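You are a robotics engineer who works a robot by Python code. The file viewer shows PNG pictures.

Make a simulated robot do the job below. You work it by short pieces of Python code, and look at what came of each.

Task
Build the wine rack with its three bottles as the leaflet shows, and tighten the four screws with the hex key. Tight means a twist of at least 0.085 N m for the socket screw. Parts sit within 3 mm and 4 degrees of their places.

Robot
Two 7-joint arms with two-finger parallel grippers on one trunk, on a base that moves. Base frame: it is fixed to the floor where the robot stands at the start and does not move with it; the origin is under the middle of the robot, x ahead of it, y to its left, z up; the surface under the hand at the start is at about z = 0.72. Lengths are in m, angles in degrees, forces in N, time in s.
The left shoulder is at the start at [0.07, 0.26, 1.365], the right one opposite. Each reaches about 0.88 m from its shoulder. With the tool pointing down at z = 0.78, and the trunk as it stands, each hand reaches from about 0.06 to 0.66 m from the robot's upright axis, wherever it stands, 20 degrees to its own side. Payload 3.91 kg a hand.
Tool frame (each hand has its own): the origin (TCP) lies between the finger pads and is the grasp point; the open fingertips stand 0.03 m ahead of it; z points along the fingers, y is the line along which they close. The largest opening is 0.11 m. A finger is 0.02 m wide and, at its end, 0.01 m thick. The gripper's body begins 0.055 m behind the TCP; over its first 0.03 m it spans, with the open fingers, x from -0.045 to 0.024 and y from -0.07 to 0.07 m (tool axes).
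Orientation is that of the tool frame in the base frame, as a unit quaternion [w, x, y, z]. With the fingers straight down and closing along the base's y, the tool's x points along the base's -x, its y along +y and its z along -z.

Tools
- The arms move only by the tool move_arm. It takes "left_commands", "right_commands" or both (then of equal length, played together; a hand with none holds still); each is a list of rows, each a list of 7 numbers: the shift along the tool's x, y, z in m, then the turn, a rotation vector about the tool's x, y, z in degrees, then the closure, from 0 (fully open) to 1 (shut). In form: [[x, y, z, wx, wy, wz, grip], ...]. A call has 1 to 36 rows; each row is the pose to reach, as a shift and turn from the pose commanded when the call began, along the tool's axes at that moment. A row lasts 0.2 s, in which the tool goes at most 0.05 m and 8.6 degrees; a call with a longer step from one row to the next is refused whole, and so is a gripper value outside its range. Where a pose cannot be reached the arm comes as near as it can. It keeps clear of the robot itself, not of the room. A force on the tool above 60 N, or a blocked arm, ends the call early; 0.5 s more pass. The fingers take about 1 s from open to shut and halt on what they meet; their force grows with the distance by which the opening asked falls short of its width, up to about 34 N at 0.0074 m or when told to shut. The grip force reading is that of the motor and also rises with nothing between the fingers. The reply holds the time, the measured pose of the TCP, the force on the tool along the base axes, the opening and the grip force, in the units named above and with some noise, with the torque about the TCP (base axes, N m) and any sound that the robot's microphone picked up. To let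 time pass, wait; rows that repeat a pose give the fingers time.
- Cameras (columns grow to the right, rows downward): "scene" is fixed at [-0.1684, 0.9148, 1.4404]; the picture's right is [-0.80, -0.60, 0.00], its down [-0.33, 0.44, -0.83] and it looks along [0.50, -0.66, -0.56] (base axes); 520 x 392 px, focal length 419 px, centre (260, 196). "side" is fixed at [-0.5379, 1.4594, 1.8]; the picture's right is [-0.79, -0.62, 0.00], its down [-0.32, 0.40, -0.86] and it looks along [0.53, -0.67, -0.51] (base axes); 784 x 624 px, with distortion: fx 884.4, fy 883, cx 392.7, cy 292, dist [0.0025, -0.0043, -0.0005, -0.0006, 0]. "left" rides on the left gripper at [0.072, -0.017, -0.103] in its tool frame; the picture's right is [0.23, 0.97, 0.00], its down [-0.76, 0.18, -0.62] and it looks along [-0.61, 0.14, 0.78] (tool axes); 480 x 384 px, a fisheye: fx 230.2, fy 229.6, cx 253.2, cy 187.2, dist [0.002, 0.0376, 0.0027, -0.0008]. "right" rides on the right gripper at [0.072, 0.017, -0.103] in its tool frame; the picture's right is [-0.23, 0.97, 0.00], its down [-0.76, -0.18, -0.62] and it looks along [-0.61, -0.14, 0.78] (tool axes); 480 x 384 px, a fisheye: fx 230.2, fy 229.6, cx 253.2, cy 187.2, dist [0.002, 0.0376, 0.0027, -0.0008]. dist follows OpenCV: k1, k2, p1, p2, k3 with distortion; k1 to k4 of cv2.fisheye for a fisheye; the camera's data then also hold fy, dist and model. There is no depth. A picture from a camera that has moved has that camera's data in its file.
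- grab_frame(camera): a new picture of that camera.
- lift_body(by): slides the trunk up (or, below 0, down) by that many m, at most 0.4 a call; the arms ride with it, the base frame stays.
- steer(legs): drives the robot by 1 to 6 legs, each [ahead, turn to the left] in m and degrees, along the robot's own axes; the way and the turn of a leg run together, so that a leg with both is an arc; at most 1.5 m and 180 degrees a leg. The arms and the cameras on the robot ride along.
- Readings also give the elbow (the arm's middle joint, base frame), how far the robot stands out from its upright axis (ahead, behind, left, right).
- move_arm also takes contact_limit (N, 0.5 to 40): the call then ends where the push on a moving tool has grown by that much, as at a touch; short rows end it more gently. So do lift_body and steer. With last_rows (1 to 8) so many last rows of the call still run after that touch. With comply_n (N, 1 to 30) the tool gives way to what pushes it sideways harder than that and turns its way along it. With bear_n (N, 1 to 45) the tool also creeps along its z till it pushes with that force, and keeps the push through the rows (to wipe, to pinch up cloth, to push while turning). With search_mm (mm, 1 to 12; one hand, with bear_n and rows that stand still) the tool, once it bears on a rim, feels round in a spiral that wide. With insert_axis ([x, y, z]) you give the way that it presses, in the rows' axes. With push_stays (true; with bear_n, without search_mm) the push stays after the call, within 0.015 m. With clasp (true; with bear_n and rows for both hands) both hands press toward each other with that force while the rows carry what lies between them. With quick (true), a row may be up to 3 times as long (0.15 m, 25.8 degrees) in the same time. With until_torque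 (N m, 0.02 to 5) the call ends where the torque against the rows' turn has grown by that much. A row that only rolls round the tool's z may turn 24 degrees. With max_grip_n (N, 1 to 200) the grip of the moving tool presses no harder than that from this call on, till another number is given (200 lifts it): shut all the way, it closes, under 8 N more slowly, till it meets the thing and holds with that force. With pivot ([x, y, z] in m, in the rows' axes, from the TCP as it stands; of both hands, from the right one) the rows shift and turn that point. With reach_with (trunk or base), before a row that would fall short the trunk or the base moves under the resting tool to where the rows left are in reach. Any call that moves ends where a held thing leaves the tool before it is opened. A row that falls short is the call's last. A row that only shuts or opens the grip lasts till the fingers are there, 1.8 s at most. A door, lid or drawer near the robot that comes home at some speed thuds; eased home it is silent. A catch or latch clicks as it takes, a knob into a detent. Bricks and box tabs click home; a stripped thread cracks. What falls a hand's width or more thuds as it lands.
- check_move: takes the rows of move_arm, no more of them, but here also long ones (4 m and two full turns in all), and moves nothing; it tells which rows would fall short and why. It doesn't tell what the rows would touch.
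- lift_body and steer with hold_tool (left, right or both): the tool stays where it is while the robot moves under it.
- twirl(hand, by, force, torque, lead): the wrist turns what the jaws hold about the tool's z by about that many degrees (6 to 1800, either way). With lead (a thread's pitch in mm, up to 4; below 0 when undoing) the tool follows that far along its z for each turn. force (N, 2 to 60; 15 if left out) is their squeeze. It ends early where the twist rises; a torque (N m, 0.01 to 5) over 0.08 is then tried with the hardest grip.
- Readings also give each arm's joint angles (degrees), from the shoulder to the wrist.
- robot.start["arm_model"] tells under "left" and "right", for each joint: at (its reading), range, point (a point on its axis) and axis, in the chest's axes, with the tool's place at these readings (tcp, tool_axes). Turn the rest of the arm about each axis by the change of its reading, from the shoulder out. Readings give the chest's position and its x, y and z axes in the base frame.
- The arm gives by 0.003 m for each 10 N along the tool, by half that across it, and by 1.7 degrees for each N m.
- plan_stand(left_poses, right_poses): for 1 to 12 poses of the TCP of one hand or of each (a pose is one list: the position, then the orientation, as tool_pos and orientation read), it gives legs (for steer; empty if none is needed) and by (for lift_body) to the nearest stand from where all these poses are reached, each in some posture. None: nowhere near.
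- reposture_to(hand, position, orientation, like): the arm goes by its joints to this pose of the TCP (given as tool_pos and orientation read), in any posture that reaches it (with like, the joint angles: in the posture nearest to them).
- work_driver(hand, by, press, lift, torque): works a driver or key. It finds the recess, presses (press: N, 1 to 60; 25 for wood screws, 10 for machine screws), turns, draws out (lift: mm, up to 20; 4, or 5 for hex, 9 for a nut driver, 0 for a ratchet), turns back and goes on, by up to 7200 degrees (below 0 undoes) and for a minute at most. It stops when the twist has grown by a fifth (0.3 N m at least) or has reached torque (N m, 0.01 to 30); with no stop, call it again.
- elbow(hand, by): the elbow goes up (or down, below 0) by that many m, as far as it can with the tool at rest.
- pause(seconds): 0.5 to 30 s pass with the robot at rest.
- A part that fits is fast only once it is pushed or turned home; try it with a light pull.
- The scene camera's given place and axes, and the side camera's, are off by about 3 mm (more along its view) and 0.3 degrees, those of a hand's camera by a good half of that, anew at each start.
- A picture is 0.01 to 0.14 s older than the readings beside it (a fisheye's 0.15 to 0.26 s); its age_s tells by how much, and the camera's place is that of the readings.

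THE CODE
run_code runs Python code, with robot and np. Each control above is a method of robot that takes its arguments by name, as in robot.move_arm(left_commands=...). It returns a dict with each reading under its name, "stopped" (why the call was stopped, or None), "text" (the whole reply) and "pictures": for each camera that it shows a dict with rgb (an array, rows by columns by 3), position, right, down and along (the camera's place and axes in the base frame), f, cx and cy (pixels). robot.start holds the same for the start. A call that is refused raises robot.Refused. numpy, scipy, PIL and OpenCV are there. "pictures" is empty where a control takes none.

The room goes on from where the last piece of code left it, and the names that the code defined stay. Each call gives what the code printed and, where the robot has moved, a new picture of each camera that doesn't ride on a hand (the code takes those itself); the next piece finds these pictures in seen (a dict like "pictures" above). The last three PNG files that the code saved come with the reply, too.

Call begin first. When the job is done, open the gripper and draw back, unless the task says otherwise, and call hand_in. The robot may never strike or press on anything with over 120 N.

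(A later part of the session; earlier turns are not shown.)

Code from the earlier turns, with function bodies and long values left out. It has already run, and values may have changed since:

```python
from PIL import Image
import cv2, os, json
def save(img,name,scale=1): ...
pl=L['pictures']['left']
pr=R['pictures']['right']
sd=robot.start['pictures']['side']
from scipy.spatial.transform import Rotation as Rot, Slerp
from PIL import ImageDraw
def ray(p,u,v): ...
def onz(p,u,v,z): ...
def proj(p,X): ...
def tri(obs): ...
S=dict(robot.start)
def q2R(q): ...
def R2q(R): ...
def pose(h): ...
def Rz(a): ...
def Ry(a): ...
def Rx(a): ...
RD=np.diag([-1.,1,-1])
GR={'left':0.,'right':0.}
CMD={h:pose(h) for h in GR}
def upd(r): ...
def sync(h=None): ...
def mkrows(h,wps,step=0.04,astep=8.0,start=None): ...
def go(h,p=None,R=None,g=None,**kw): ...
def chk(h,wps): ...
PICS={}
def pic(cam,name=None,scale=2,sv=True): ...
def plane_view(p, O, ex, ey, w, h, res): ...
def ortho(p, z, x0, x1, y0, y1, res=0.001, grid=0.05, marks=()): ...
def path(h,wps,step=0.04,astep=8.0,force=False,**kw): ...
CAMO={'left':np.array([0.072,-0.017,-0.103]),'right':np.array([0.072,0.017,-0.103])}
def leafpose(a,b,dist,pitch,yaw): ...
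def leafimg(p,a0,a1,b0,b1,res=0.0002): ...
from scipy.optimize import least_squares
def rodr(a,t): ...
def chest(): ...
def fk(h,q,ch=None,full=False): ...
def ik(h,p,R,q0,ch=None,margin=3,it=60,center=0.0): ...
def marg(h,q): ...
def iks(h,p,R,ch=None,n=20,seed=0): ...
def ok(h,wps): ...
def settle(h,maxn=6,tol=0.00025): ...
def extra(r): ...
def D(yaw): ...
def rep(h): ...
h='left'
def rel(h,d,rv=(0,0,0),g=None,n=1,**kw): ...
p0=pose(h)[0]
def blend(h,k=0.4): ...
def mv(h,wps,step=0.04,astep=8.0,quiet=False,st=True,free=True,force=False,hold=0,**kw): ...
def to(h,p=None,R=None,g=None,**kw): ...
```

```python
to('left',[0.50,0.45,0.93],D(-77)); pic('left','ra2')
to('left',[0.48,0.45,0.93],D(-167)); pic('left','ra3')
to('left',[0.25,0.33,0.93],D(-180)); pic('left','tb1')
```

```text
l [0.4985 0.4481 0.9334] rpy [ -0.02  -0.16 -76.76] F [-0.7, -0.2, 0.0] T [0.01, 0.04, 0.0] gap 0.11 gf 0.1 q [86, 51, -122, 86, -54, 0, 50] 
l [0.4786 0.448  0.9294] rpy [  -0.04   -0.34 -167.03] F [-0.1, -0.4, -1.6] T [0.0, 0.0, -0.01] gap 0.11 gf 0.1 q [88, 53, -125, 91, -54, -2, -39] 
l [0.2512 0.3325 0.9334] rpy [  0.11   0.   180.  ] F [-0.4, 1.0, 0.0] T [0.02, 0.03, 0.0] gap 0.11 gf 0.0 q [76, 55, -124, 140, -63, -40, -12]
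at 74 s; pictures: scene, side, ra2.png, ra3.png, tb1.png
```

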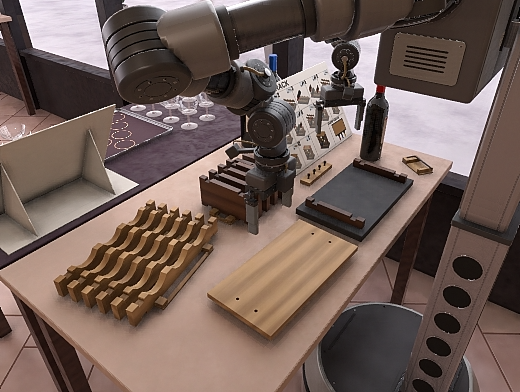

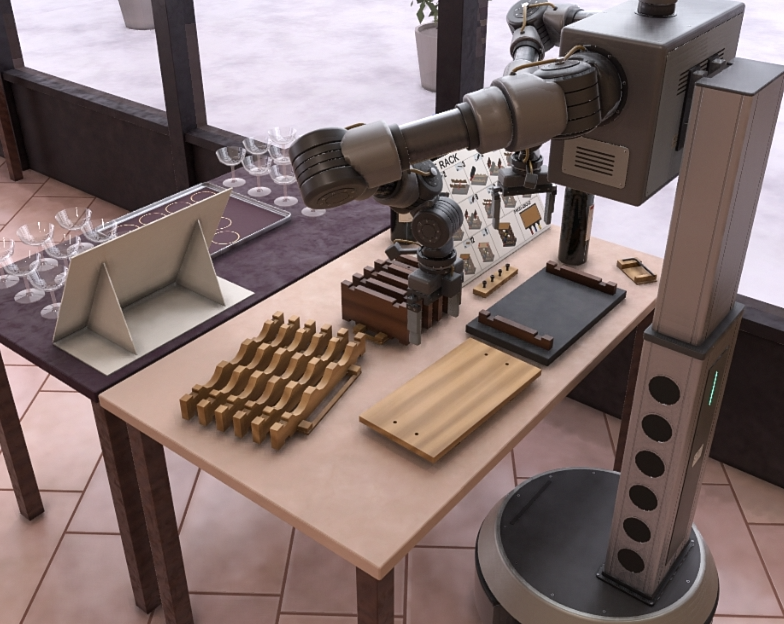

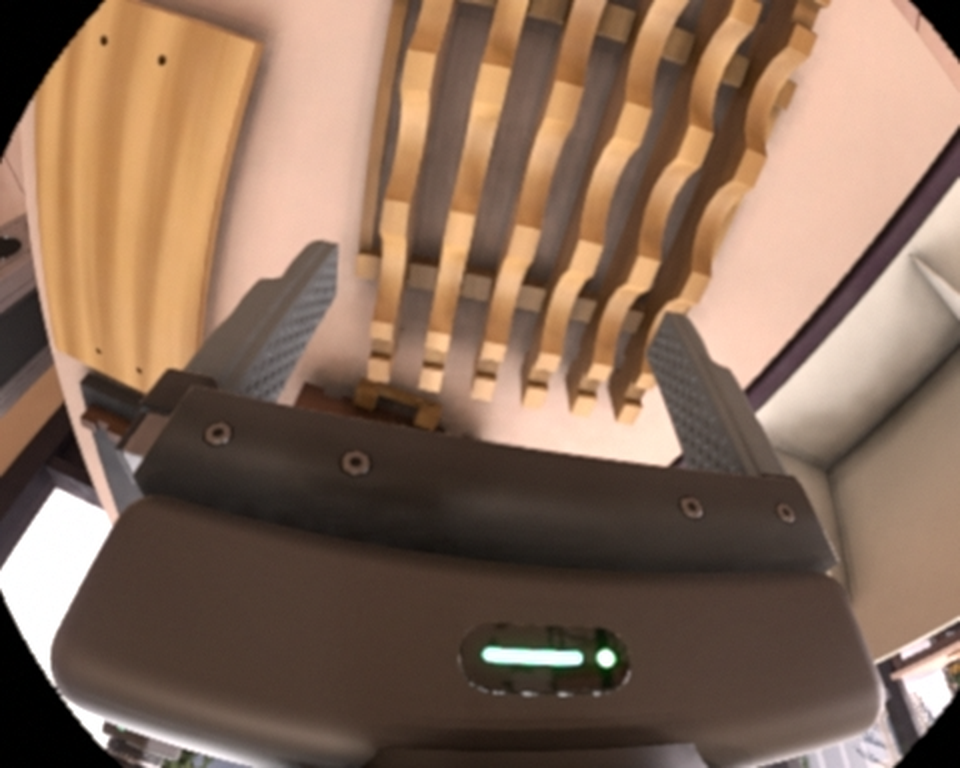

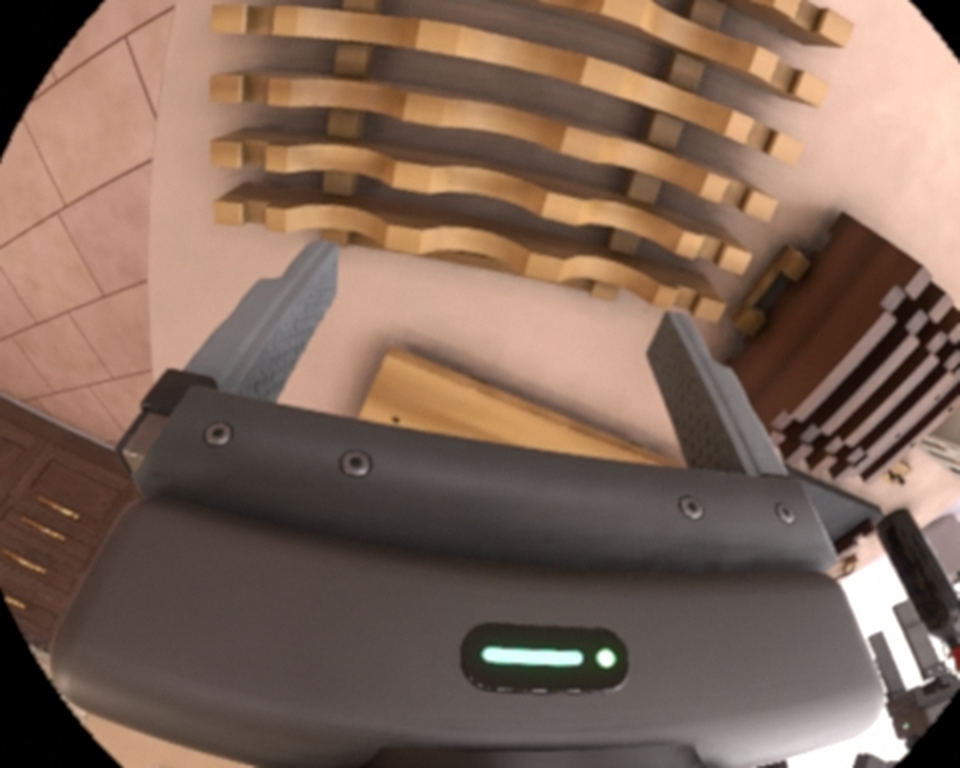

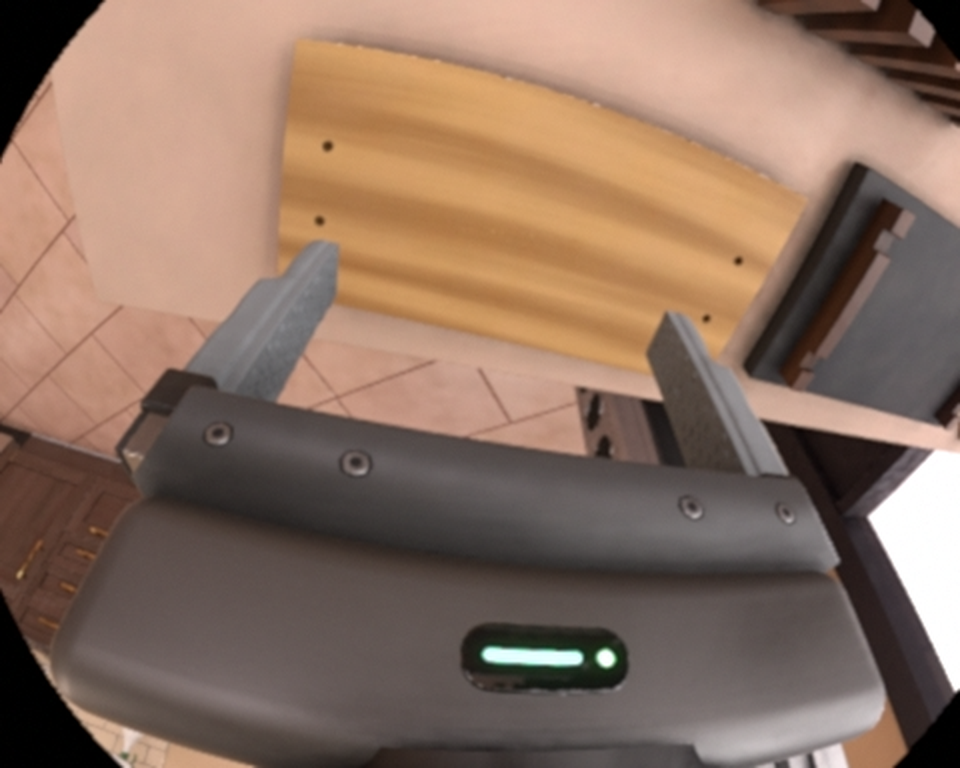

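```python
to('right',[0.36,-0.20,1.10],D(-90),quiet=True)
views=[([0.22,0.46,0.85],-180),([0.25,0.47,0.87],-90),([0.25,0.44,0.85],-260),([0.30,0.40,0.86],-140),([0.24,0.16,0.86],-180),([0.26,0.16,0.86],-90),([0.28,0.16,0.88],-45),([0.25,0.13,0.88],-250),([0.45,0.05,0.93],-180),([0.50,0.08,0.93],-90),([0.50,0.08,0.93],-20)]
for i,(p,yw) in enumerate(views):
    try:
        cy=Rot.from_matrix(CMD['left'][1]@RD.T).as_euler('xyz',degrees=True)[2]
        if cy>20: cy-=360
        pc=CMD['left'][0]; p=np.array(p); zz=max(p[2],pc[2])
        mv('left',[([*(pc[:2]+p[:2])/2,zz],D((cy+yw)/2)),(p,D(yw))],quiet=True); pic('left','cl%d'%i,sv=False)
    except Exception as e: print(i,str(e)[:150])
rep('left')
def sheet(names,fn,cols=4,scale=0.75):
    ims=[PICS[n]['rgb'][:260] for n in names if n in PICS]
    while len(ims)%cols: ims.append(ims[0]*0)
    save(np.vstack([np.hstack(ims[i:i+cols]) for i in range(0,len(ims),cols)]),fn,scale)
sheet(['cl%d'%i for i in range(11)],'a.png')
```

```text
7 NOT MOVED: left hand would fall short: row 23, 24, 25, 26 (row 23: joint 5, 7 at its end (1 is at the shoulder); short by 0.003 m and 165.0 degrees; a
l [0.5002 0.0807 0.9289] rpy [  0.     0.   -20.15] F [-0.6, 0.3, 0.3] T [0.02, -0.01, 0.0] gap 0.11 gf 0.1 q [77, 10, -103, 84, -73, -11, 144]
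at 118 s; pictures: scene, side, a.png
```

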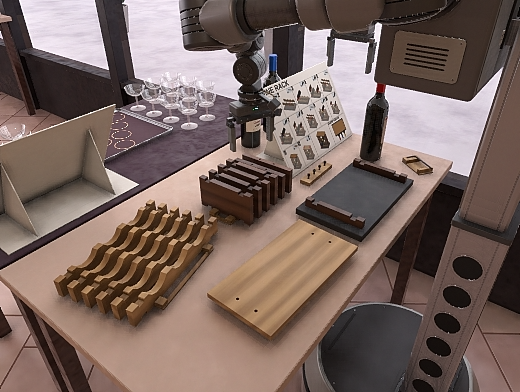

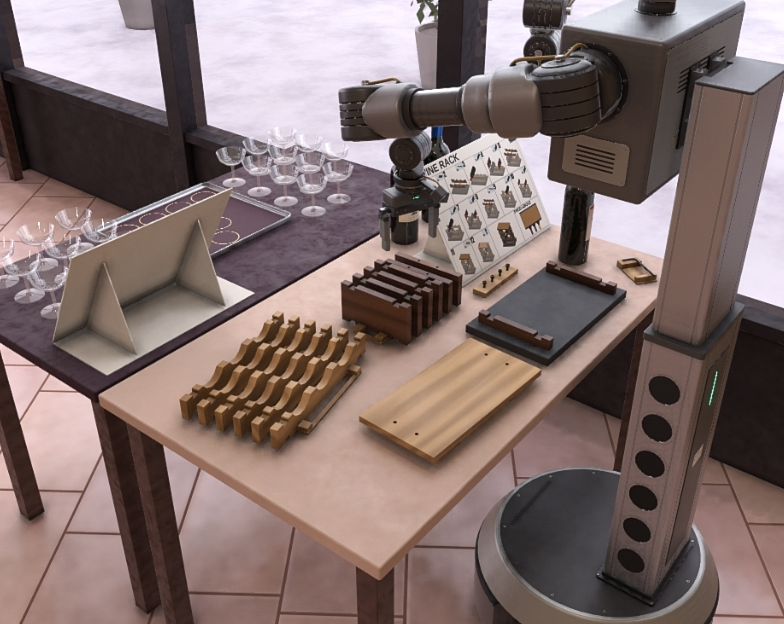

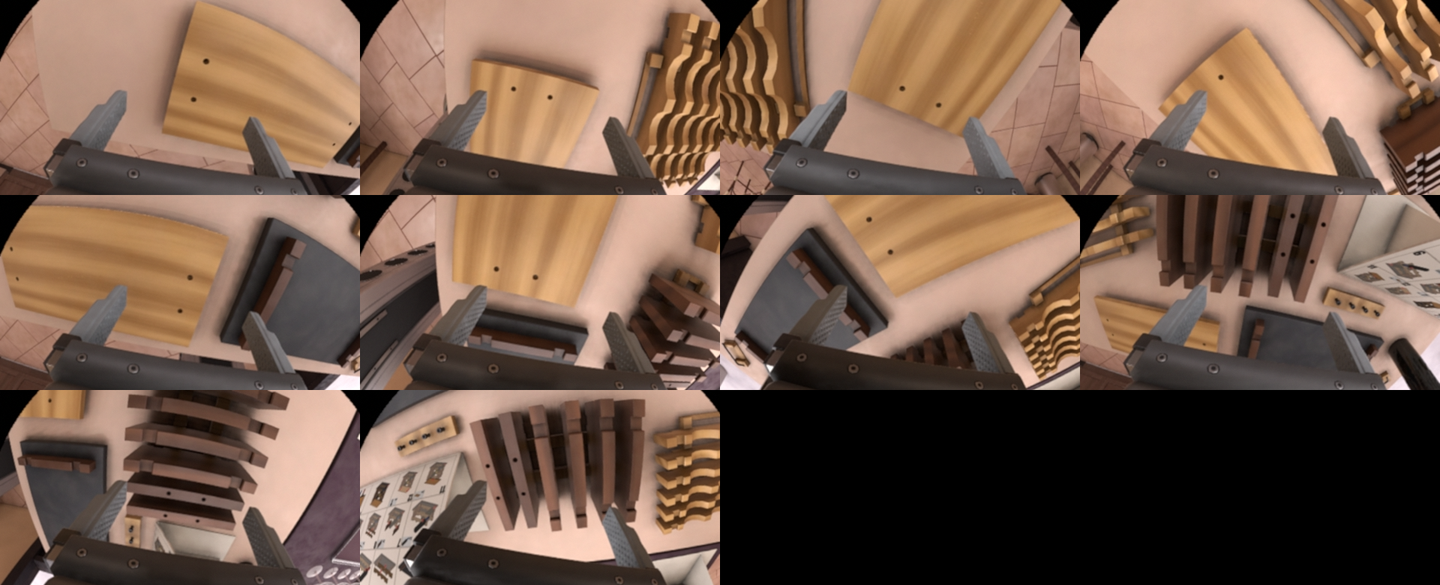

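```python
def yaw_of(h):
    cy=Rot.from_matrix(CMD[h][1]@RD.T).as_euler('xyz',degrees=True)[2]
    j7=S[h+'_joint angles'][6]; est=(j7-154) if h=='left' else -(j7+157)
    return cy+360*round((est-cy)/360)
def tov(h,p,yw,g=None,**kw):
    cy=yaw_of(h); pc=CMD[h][0]; p=np.array(p,float); zz=max(p[2],pc[2]); g=GR[h] if g is None else g
    return mv(h,[([*(pc[:2]+p[:2])/2,zz],D((cy+yw)/2),g),(p,D(yw),g)],**kw)
tov('left',[0.45,0.45,1.0],-80,quiet=True)
tov('right',[0.36,-0.05,1.0],-90,quiet=True)
views=[([0.50,0.02,0.93],-30),([0.48,0.0,0.92],-90),([0.46,0.02,0.92],-180),([0.45,0.04,0.92],-260),([0.26,0.13,0.86],-260),([0.24,0.10,0.86],-180),([0.25,0.10,0.86],-90),([0.28,0.08,0.86],-30),([0.25,-0.10,0.92],-180),([0.25,-0.22,0.86],-180),([0.23,-0.24,0.86],-90),([0.23,0.02,0.86],-180)]
for i,(p,yw) in enumerate(views):
    try:
        tov('right',p,yw,quiet=True); pic('right','cr%d'%i,sv=False)
    except Exception as e: print(i,str(e)[:150])
rep('right')
sheet(['cr%d'%i for i in range(12)],'a.png')
```

```text
4 NOT MOVED: right hand would fall short: row 6, 7 (row 6: the arm would meet the robot's body; short by 0.009 m and 0.0 degrees; the last pose is in re
5 NOT MOVED: right hand would fall short: row 10 (row 10: the arm would meet the robot's body; short by 0.019 m and 6.0 degrees; the last pose is in rea
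6 NOT MOVED: right hand would fall short: row 22 (row 22: the arm would meet the robot's body; short by 0.01 m and 7.0 degrees; the last pose is in reac
7 NOT MOVED: right hand would fall short: row 24, 25, 26, 27, 28, 29, 30 (row 24: joint 5, 7 at its end (1 is at the shoulder); short by 0.002 m and 95.
r [0.2296 0.0187 0.8604] rpy [ -0.11   0.11 180.  ] F [0.0, 0.4, 0.5] T [-0.01, -0.02, -0.02] gap 0.1101 gf 0.1 q [64, -14, -122, 106, -73, -31, 31]
at 153 s; pictures: scene, side, a.png
```

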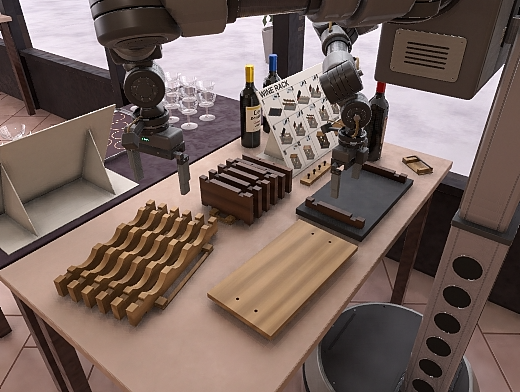

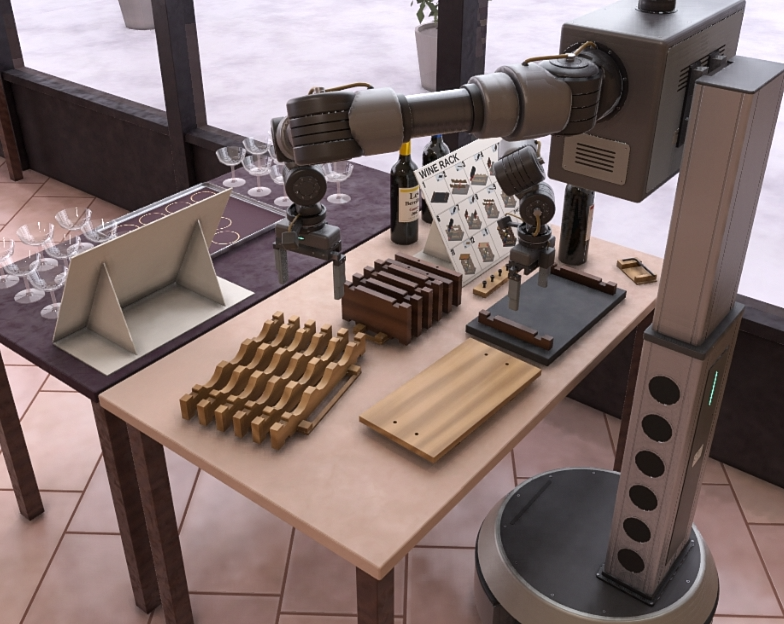

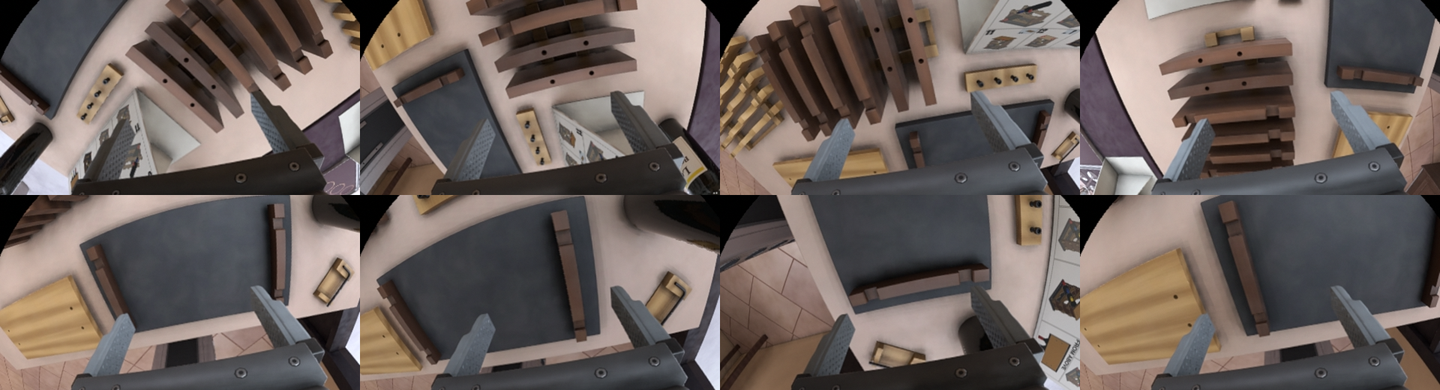

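```python
PICS['pl']=pl; pl['tool']=(np.array(robot.start['left_tool_pos']),q2R(robot.start['left_orientation']))
PICS['pr']=pr; pr['tool']=(np.array(robot.start['right_tool_pos']),q2R(robot.start['right_orientation']))
HOLES={}
for n,(xy,uv) in enumerate(zip([(0.277,0.418),(0.224,0.420),(0.264,0.120),(0.210,0.122)],[(328,146),(320,221),(738,261),(706,319)])):
    u,v=proj(sd,[*xy,0.72]); HOLES['t%d'%n],e=tri([(sd,u,v),(PICS['tb1'],uv[0]/2,uv[1]/2)]); print(HOLES['t%d'%n],e)
for n,(a,b) in enumerate(zip([(209,61),(210,125),(254,61),(253,126)],[(801,225),(838,273),(843,181),(878,233)])):
    HOLES['p%d'%n],e=tri([(pl,a[0]/2,a[1]/2),(PICS['b1'],b[0]/2,b[1]/2)]); print(HOLES['p%d'%n],e)
def blob(p,X,rad=0.003,win=0.008,res=0.0002):
    # dark dot on a level plane near X; returns the pixel (edge convention) and its contrast
    X=np.array(X,float)
    for it,w in enumerate([win,rad*1.9,rad*1.7]):
        im=plane_view(p,X-[w,w,0],[1,0,0],[0,1,0],2*w,2*w,res).astype(float).sum(2)
        n=im.shape[0]; a,b=np.meshgrid((np.arange(n)+.5)*res-w,(np.arange(n)+.5)*res-w)
        if it==0:
            g=cv2.GaussianBlur(im,(0,0),rad*0.5/res)-cv2.GaussianBlur(im,(0,0),rad*1.3/res); g[np.hypot(a,b)>w-rad]=0
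            j=np.unravel_index(np.argmin(g),g.shape); X=X+[a[j],b[j],0]; continue
        r=np.hypot(a,b); ring=im[(r>w*0.8)&(r<w)]; bg=np.median(ring); lo=im[r<rad].min()
        wt=np.clip((bg-im)/max(bg-lo,1)-0.3,0,0.5)*(r<w*0.9)
        if wt.sum()==0: return None
        X=X+[(wt*a).sum()/wt.sum(),(wt*b).sum()/wt.sum(),0]
    return proj(p,X),(bg-lo)/max(bg,1),ring.std()/max(bg,1),X
def hand_of(p): return 'left' if p['position'] is not None and np.linalg.norm(p['tool'][1].T@(p['position']-p['tool'][0])-CAMO['left'])<0.01 else 'right'
OBS=[]
for n,p in PICS.items():
    for k,X in HOLES.items():
        u,v=proj(p,X)
        if not(8<u<472 and 6<v<215) or np.linalg.norm(X-p['position'])>0.42: continue
        b=blob(p,X)
        if b and b[1]>0.4 and b[2]<0.12: OBS.append((n,k,b[0],b[3]-X))
print(len(OBS))
for o in OBS: print(o[0],o[1],o[2].round(1),(o[3][:2]*1000).round(1),end=' | ')
```

```text
[0.255  0.4465 0.7493] [0.3, 0.3]
[0.2029 0.4488 0.7499] [0.02, 0.02]
[0.2423 0.1557 0.7492] [0.35, 0.35]
[0.1895 0.1581 0.7494] [0.26, 0.26]
[ 0.4813 -0.0044  0.8072] [1.62, 1.62]
[ 0.5334 -0.0026  0.8077] [1.68, 1.68]
[0.4802 0.0358 0.8067] [1.42, 1.42]
[0.532  0.0379 0.8076] [1.36, 1.36]
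68
lf4 p1 [458.2  36.2] [1.5 0.5] | b1 p0 [400.7 112.8] [-1.   0.8] | b1 p1 [418.9 136.7] [-1.7  0.6] | b1 p2 [421.9  90.9] [-0.6  0.8] | b1 p3 [438.8 116.9] [-1.2  0. ] | ra2 t0 [81.1 30.3] [-1.5 -4.3] | ra2 t1 [52.  20.4] [-1.1 -4.2] | ra3 t0 [198. 210.] [-1.2 -0.5] | tb1 t0 [163.9  73.1] [0.1 0.3] | tb1 t1 [159.9 110.4] [0.1 0.2] | tb1 t2 [369.3 130.5] [ 0.1 -0.8] | tb1 t3 [353.3 159.3] [ 0.4 -0.5] | cl0 t0 [274.9  81.9] [ 0.9 -0.9] | cl0 t1 [258.3 132.7] [ 0.9 -0.8] | cl0 t2 [466.9 165. ] [ 0.7 -2.8] | cl0 t3 [445.3 192.7] [ 1.2 -2.2] | cl1 t0 [253.5 129.9] [-0.1 -2.1] | cl1 t1 [204.8 118.7] [ 0.1 -1.9] | cl2 t0 [243.  118.1] [ 1.4 -2.4] | cl2 t1 [291.6 140.2] [ 1.3 -2.5] | cl3 t0 [188.  103.1] [-1.  -2.3] | cl4 t0 [15.2 72. ] [0.7 2.1] | cl4 t1 [ 23.2 111.8] [0.6 1.3] | cl4 t2 [253.5 110.1] [ 0.5 -0.1] | cl4 t3 [240.2 154.8] [ 0.9 -0.1] | cl5 t2 [233.9 110. ] [-1.8 -2.4] | cl5 t3 [181.9  98.8] [-1.4 -2.4] | cl6 t2 [227.3  76.2] [-0.7 -2.5] | cl6 t3 [198.9  32.8] [-0.6 -2.4] | cl8 t2 [165.7 199.2] [-2.6  1. ] | cl8 p0 [309.6  88.9] [0.7 1.8] | cl8 p1 [324.7  39.6] [0.8 1.5] | cl8 p2 [270.8  79.4] [0.7 1.8] | cl8 p3 [283.6  28. ] [1.1 1.1] | cl9 t2 [66.7 14.3] [-3.1 -3.2] | cl9 p0 [220.6 167.7] [-0.6 -0. ] | cl9 p1 [263.5 174.8] [-0.9  0. ] | cl9 p2 [225.  137.9] [-0.6 -0.4] | cl9 p3 [271.6 146.1] [-0.5 -0.6] | cl10 p0 [170.4 101.5] [0.1 0.4] | cl10 p1 [184.2 144.3] [-0.4  0.3] | cl10 p2 [206.9  93.4] [ 0.2 -0. ] | cl10 p3 [218.  138.5] [-0.  -0.6] | cr0 p0 [220.3 108.1] [ 1.1 -0.5] | cr0 p1 [256.6 140.1] [ 1.3 -0.5] | cr0 p2 [248.5  80.2] [ 1.  -0.2] | cr0 p3 [284.9 115.9] [ 1.5 -0.5] | cr1 t2 [52.  46.4] [-5.1 -1.6] | cr1 p0 [256.8 109. ] [-0.  1.] | cr1 p1 [308.8  97.4] [0.2 1.2] | cr1 p2 [245.6  70.2] [-0.2  1.1] | cr1 p3 [301.4  57.4] [0.4 0.8] | cr2 p0 [268.1  81.4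] [0.8 3.3] | cr2 p1 [253.7  26.9] [0.9 3.1] | cr2 p2 [226.6  92.1] [0.7 3.4] | cr2 p3 [209.4  39.9] [1.  2.5] | cr3 p0 [212.8  71.9] [2.8 2.2] | cr3 p1 [160.4  80.9] [2.8 2. ] | cr3 p2 [218.9 111.4] [2.8 2.4] | cr3 p3 [169.5 118. ] [3.  1.5] | cr8 t2 [ 95.  151.1] [-2.2  5.3] | cr8 t3 [110.3 177.2] [-2.2  4.6] | cr11 t2 [127.5 135.9] [-1.8  5.7] | cr11 t3 [146.3 173.5] [-2.   5.1] | pl p2 [126.8  30.6] [ 1.2 -1.4] | pl p3 [126.2  63.1] [ 1.3 -1.6] | pr p0 [306.5 127.1] [0.6 1.2] | pr p2 [328.4 122.9] [0.9 1.4] |
at 153 s; pictures: none, as the robot has not moved
```

```python
CAL={'left':np.zeros(6),'right':np.zeros(6)}
def corr(p,c=None,d=None):
    # the picture with a mended camera pose; c: mount error in tool axes, d: error of this view in base axes
    if 'tool' not in p: return p
    h=p.get('hand') or hand_of(p); p['hand']=h; c=CAL[h] if c is None else c; Rt=p['tool'][1]
    q=dict(p); dR=Rt@Rot.from_rotvec(c[3:6]).as_matrix()@Rt.T; pos=p['position']+Rt@c[:3]
    if d is not None: dR=Rot.from_rotvec(d[3:]).as_matrix()@dR; pos=pos+d[:3]
    q['position']=pos
    for k in('right','down','along'): q[k]=dR@p[k]
    return q
OB=[o for o in OBS if not (o[0] in('lf4','ra3'))]
keys=sorted(HOLES)
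def res(x):
    c={'left':x[:6],'right':x[6:12]}; X=dict(zip(keys,x[12:].reshape(-1,3))); r=[]
    cc={n:corr(PICS[n],c[hand_of(PICS[n])]) for n in set(o[0] for o in OB)}
    for n,k,uv,_ in OB: r+=list(proj(cc[n],X[k])-uv)
    return np.r_[r,x[0:3]/0.002*0.5,x[3:6]/0.004*0.5,x[6:9]/0.002*0.5,x[9:12]/0.004*0.5]
x0=np.r_[np.zeros(12),np.concatenate([HOLES[k] for k in keys])]
so=least_squares(res,x0,x_scale=0.001,loss='soft_l1'); x=so.x
print('left',x[:3]*1000,np.degrees(x[3:6]),'right',x[6:9]*1000,np.degrees(x[9:12]))
r=res(x)[:-12].reshape(-1,2); print('rms',np.sqrt((r**2).mean()))
for n in dict.fromkeys(o[0] for o in OB): print(n,[r[i].round(1).tolist() for i,o in enumerate(OB) if o[0]==n])
for k,X in zip(keys,x[12:].reshape(-1,3)): print(k,X); HOLES[k]=X
CAL['left']=x[:6].copy(); CAL['right']=x[6:12].copy()
print([np.linalg.norm(HOLES[a]-HOLES[b]).round(4) for a,b in [('t0','t1'),('t2','t3'),('t0','t2'),('t1','t3'),('p0','p1'),('p2','p3')]])
```

```text
left [-0.9147  0.6666 -0.5292] [-0.1562  0.1834  0.0549] right [-0.1239  0.2652  0.6189] [-0.3598 -0.0164  0.3144]
rms 0.47195386342866297
b1 [[0.7, 0.1], [0.6, 0.1], [0.6, 0.1], [0.3, 0.0]]
ra2 [[-0.1, -0.8], [-0.1, -1.0]]
tb1 [[0.5, -0.1], [0.4, -0.2], [0.2, 0.1], [0.3, 0.2]]
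cl0 [[0.5, 0.2], [0.3, -0.0], [-0.2, 0.0], [0.0, 0.3]]
cl1 [[-0.3, 0.5], [-0.4, 0.3]]
cl2 [[-0.6, 0.2], [-0.8, 0.1]]
cl3 [[-0.2, -0.9]]
cl4 [[0.4, 0.4], [0.2, 0.3], [0.0, 0.6], [-0.2, 0.9]]
cl5 [[1.1, -0.2], [0.7, -0.5]]
cl6 [[0.1, 0.3], [0.3, 0.2]]
cl8 [[0.0, 0.2], [-0.6, -0.5], [-0.7, -0.3], [-0.4, -0.4], [-0.5, -0.3]]
cl9 [[-0.2, -1.3], [0.4, -0.5], [0.5, -0.4], [0.5, -0.7], [0.6, -0.5]]
cl10 [[-0.3, 0.5], [-0.3, 0.7], [-0.1, 0.6], [-0.2, 0.7]]
cr0 [[-0.3, -0.4], [-0.4, -0.5], [-0.5, -0.2], [-0.7, -0.4]]
cr1 [[-0.9, 0.1], [-0.4, 0.2], [-0.6, 0.3], [-0.4, 0.3], [-0.6, 0.4]]
cr2 [[0.5, 0.0], [0.5, -0.1], [0.5, 0.2], [0.4, -0.1]]
cr3 [[0.2, -0.1], [-0.1, -0.1], [0.1, 0.0], [-0.1, 0.1]]
cr8 [[0.1, 0.1], [-0.2, 0.4]]
cr11 [[1.7, -0.9], [1.2, -0.3]]
pl [[-0.0, 0.2], [-0.2, 0.2]]
pr [[-0.6, 0.3], [-0.7, 0.2]]
p0 [ 0.4822 -0.0029  0.8084]
p1 [ 0.534  -0.0016  0.8086]
p2 [0.4812 0.037  0.8085]
p3 [0.533  0.0382 0.8085]
t0 [0.2558 0.4441 0.7511]
t1 [0.2039 0.4466 0.7509]
t2 [0.2427 0.1544 0.7518]
t3 [0.1906 0.1571 0.7523]
[np.float64(0.052), np.float64(0.0521), np.float64(0.29), np.float64(0.2899), np.float64(0.0518), np.float64(0.0518)]
at 153 s; pictures: none, as the robot has not moved
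```

```python
def C(n): return corr(PICS[n])
def gam(im,g=0.6):
    a=np.asarray(im).astype(float)/255; return Image.fromarray((255*a**g).astype(np.uint8))
def hcat(ims):
    H=max(i.height for i in ims); o=Image.new('RGB',(sum(i.width+4 for i in ims),H)); x=0
    for i in ims: o.paste(i,(x,0)); x+=i.width+4
    return o
def vcat(ims):
    W=max(i.width for i in ims); o=Image.new('RGB',(W,sum(i.height+4 for i in ims))); y=0
    for i in ims: o.paste(i,(0,y)); y+=i.height+4
    return o
z=0.768
gam(hcat([ortho(C(n),z,0.13,0.35,y0,y0+0.07,0.00025,0.01) for n,y0 in [('cr11',0.0),('cl4',0.0),('cr9',-0.29),('cr10',-0.29),('cr8',-0.29)]])).save('a.png')
gam(hcat([ortho(C(n),0.8085,0.40,0.62,-0.03,0.12,0.00025,0.01) for n in ['cr1','cr3']])).save('b.png')
```

```text
at 153 s; pictures: a.png, b.png
```

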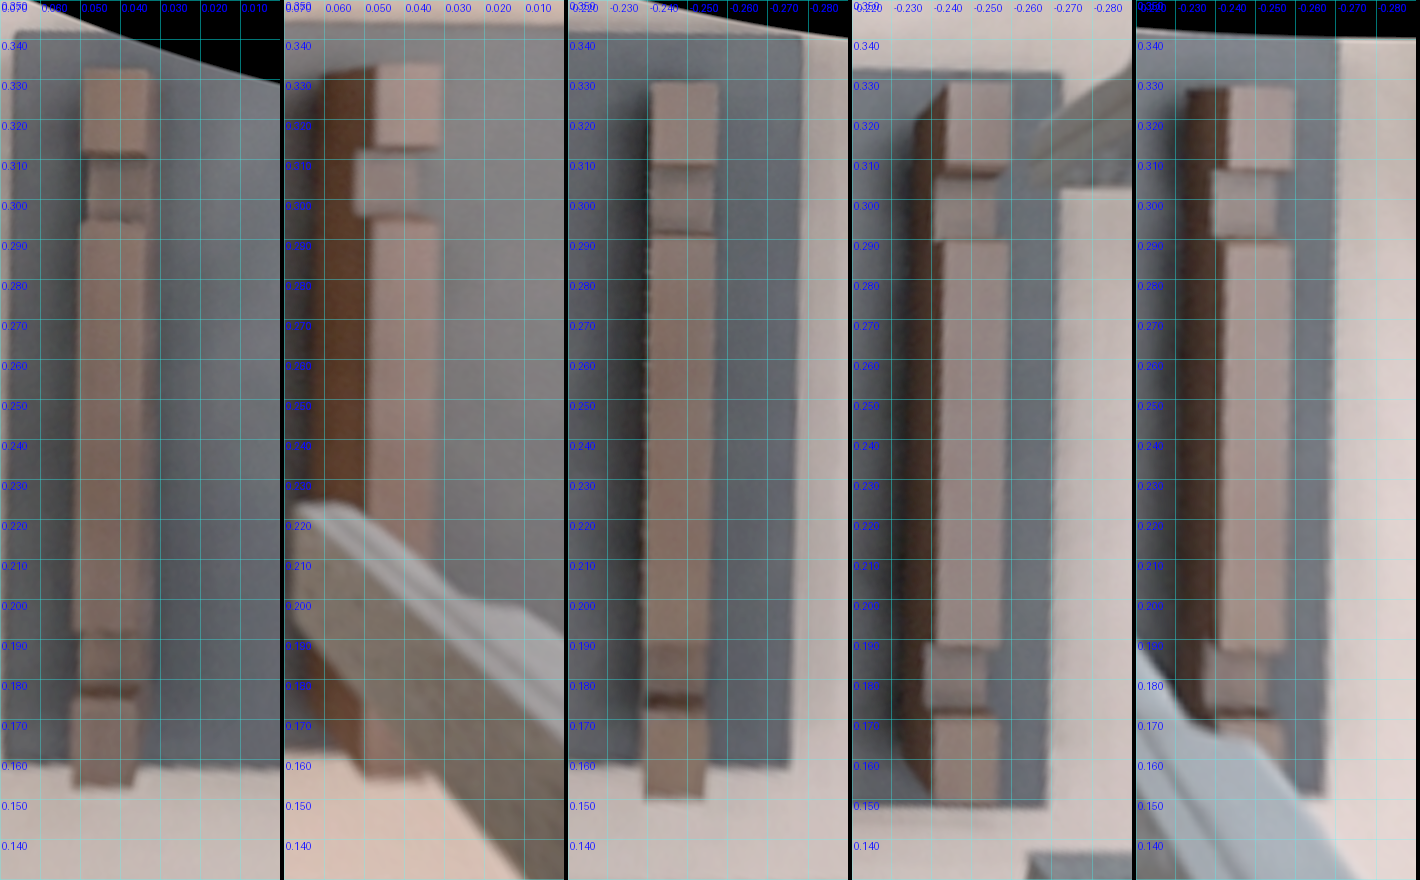

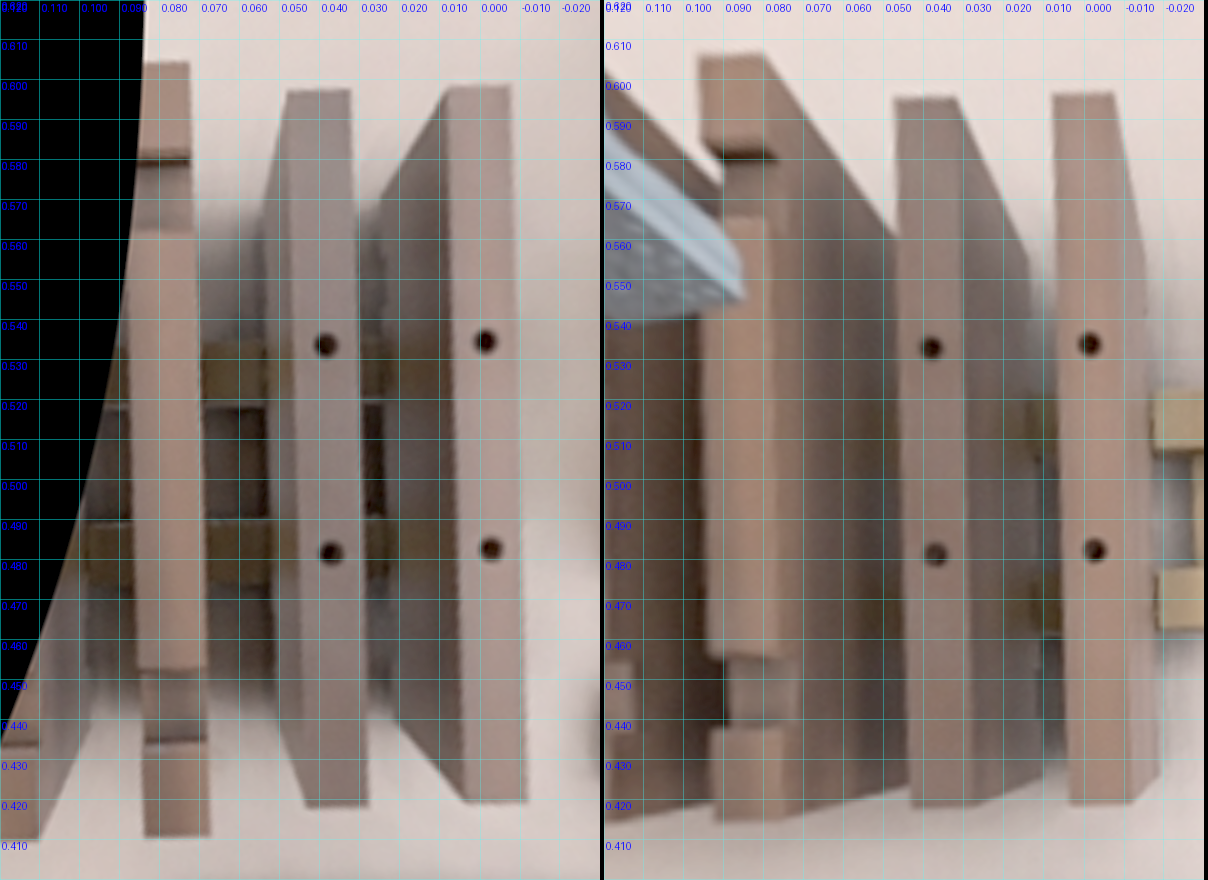

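```python
tov('right',[0.33,-0.15,1.0],-150,quiet=True)
tov('left',[0.42,0.43,0.95],0,quiet=True)
to('left',[0.385,0.42,0.84],Rz(0)@Ry(-35)@RD); pic('left','rs1')
ortho(C('ra3'),0.765,0.38,0.66,0.24,0.68,0.0004,0.02).save('a.png')
```

```text
l [0.386  0.4211 0.8382] rpy [  0.13 -34.8   -0.04] F [-0.2, -0.5, 0.7] T [0.0, 0.0, 0.03] gap 0.11 gf 0.0 q [45, 66, -115, 108, 17, -41, 89]
at 164 s; pictures: scene, side, rs1.png, a.png
```

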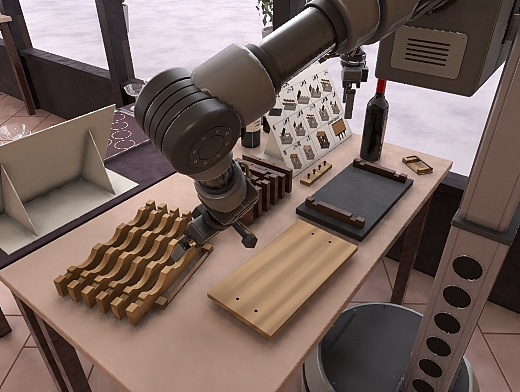

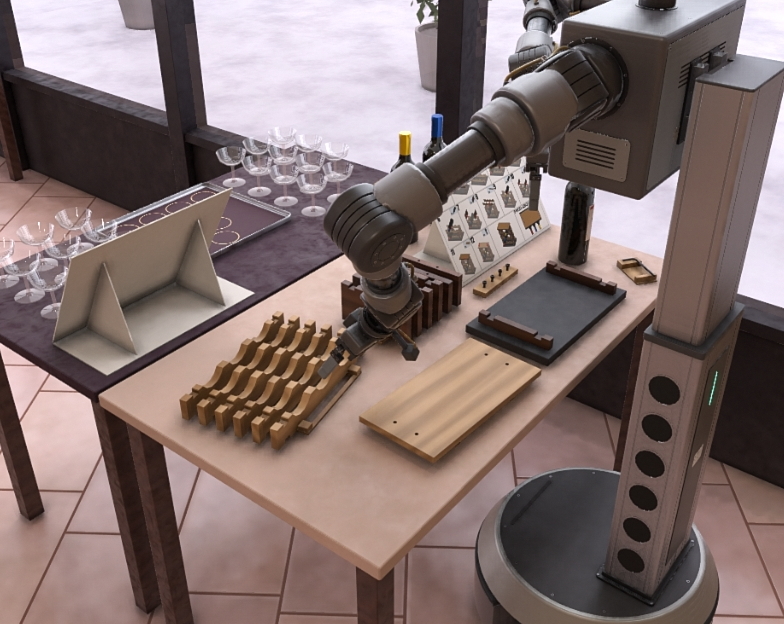

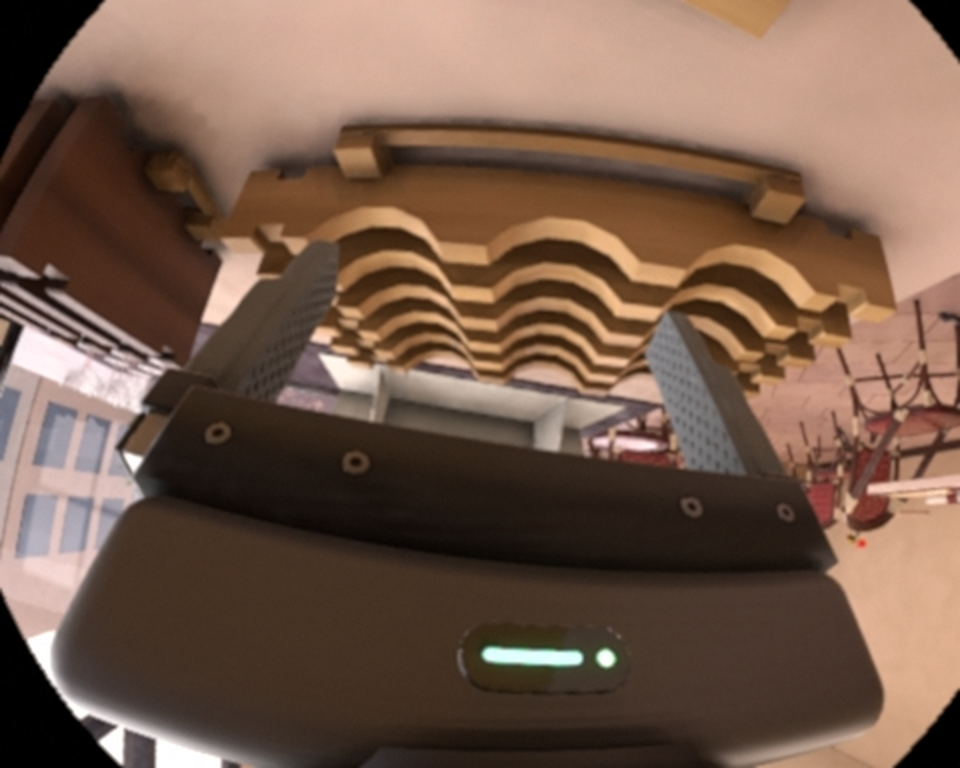

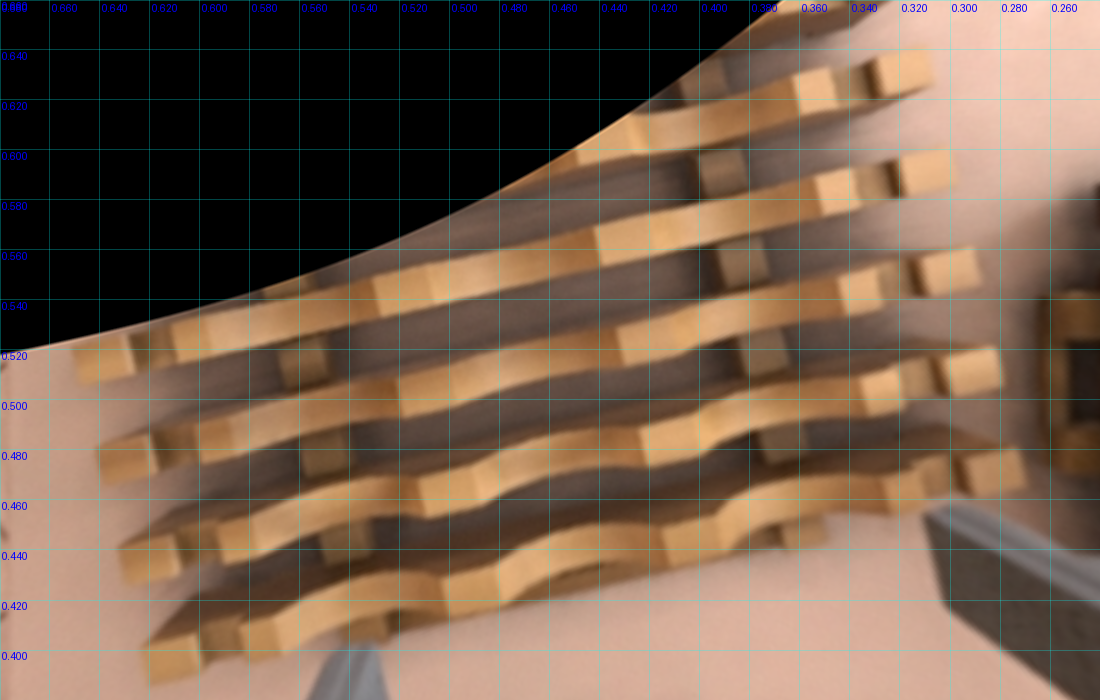

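```python
def face(p,c,yaw,off,u0,u1,z0,z1,res=0.0003,grid=0.01):
    # vertical plane through c + off*v ; u axis = direction yaw
    eu=Rz(yaw)@[1,0,0]; ev=Rz(yaw)@[0,1,0]; O=np.array([c[0],c[1],z1])+off*ev+u0*eu
    im=Image.fromarray(plane_view(p,O,eu,[0,0,-1],u1-u0,z1-z0,res)); d=ImageDraw.Draw(im,'RGBA')
    for z in np.arange(np.ceil(z0/grid)*grid,z1,grid):
        r=(z1-z)/res; d.line([(0,r),(im.width,r)],fill=(0,255,255,50)); d.text((2,r),'%.3f'%z,fill=(0,0,255,255))
    for u in np.arange(np.ceil(u0/grid)*grid,u1,grid):
        cc=(u-u0)/res; d.line([(cc,0),(cc,im.height)],fill=(0,255,255,50)); d.text((cc+2,2),'%d'%round(u*1000),fill=(0,0,255,255))
    return im
ra3=C('ra3')
def lift(p,xy,z0,z1): 
    o=p['position']; X=np.array([*xy,z0]); return o+(X-o)*(z1-o[2])/(z0-o[2])
a=lift(ra3,(0.66-668*.0004,0.68-146*.0004),0.765,0.774); b=lift(ra3,(0.66-468*.0004,0.68-1023*.0004),0.765,0.774)
print(a,b,np.linalg.norm(a-b),np.degrees(np.arctan2(*(b-a)[1::-1])))
c=(a+b)/2; yw=np.degrees(np.arctan2(*(b-a)[1::-1]))
vcat([gam(face(C('rs1'),c,yw,-0.008,-0.19,0.19,0.71,0.79)),gam(face(C('cl2'),c,yw,-0.008,-0.19,0.19,0.71,0.79)),gam(face(C('rs1'),(0.505,0.2),1.5,0.008,-0.11,0.11,0.71,0.84),0.5)]).save('a.png')
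```

```text
[0.398  0.6168 0.774 ] [0.4753 0.2779 0.774 ] 0.34766144859229453 -77.15338464249945
at 164 s; pictures: a.png
```

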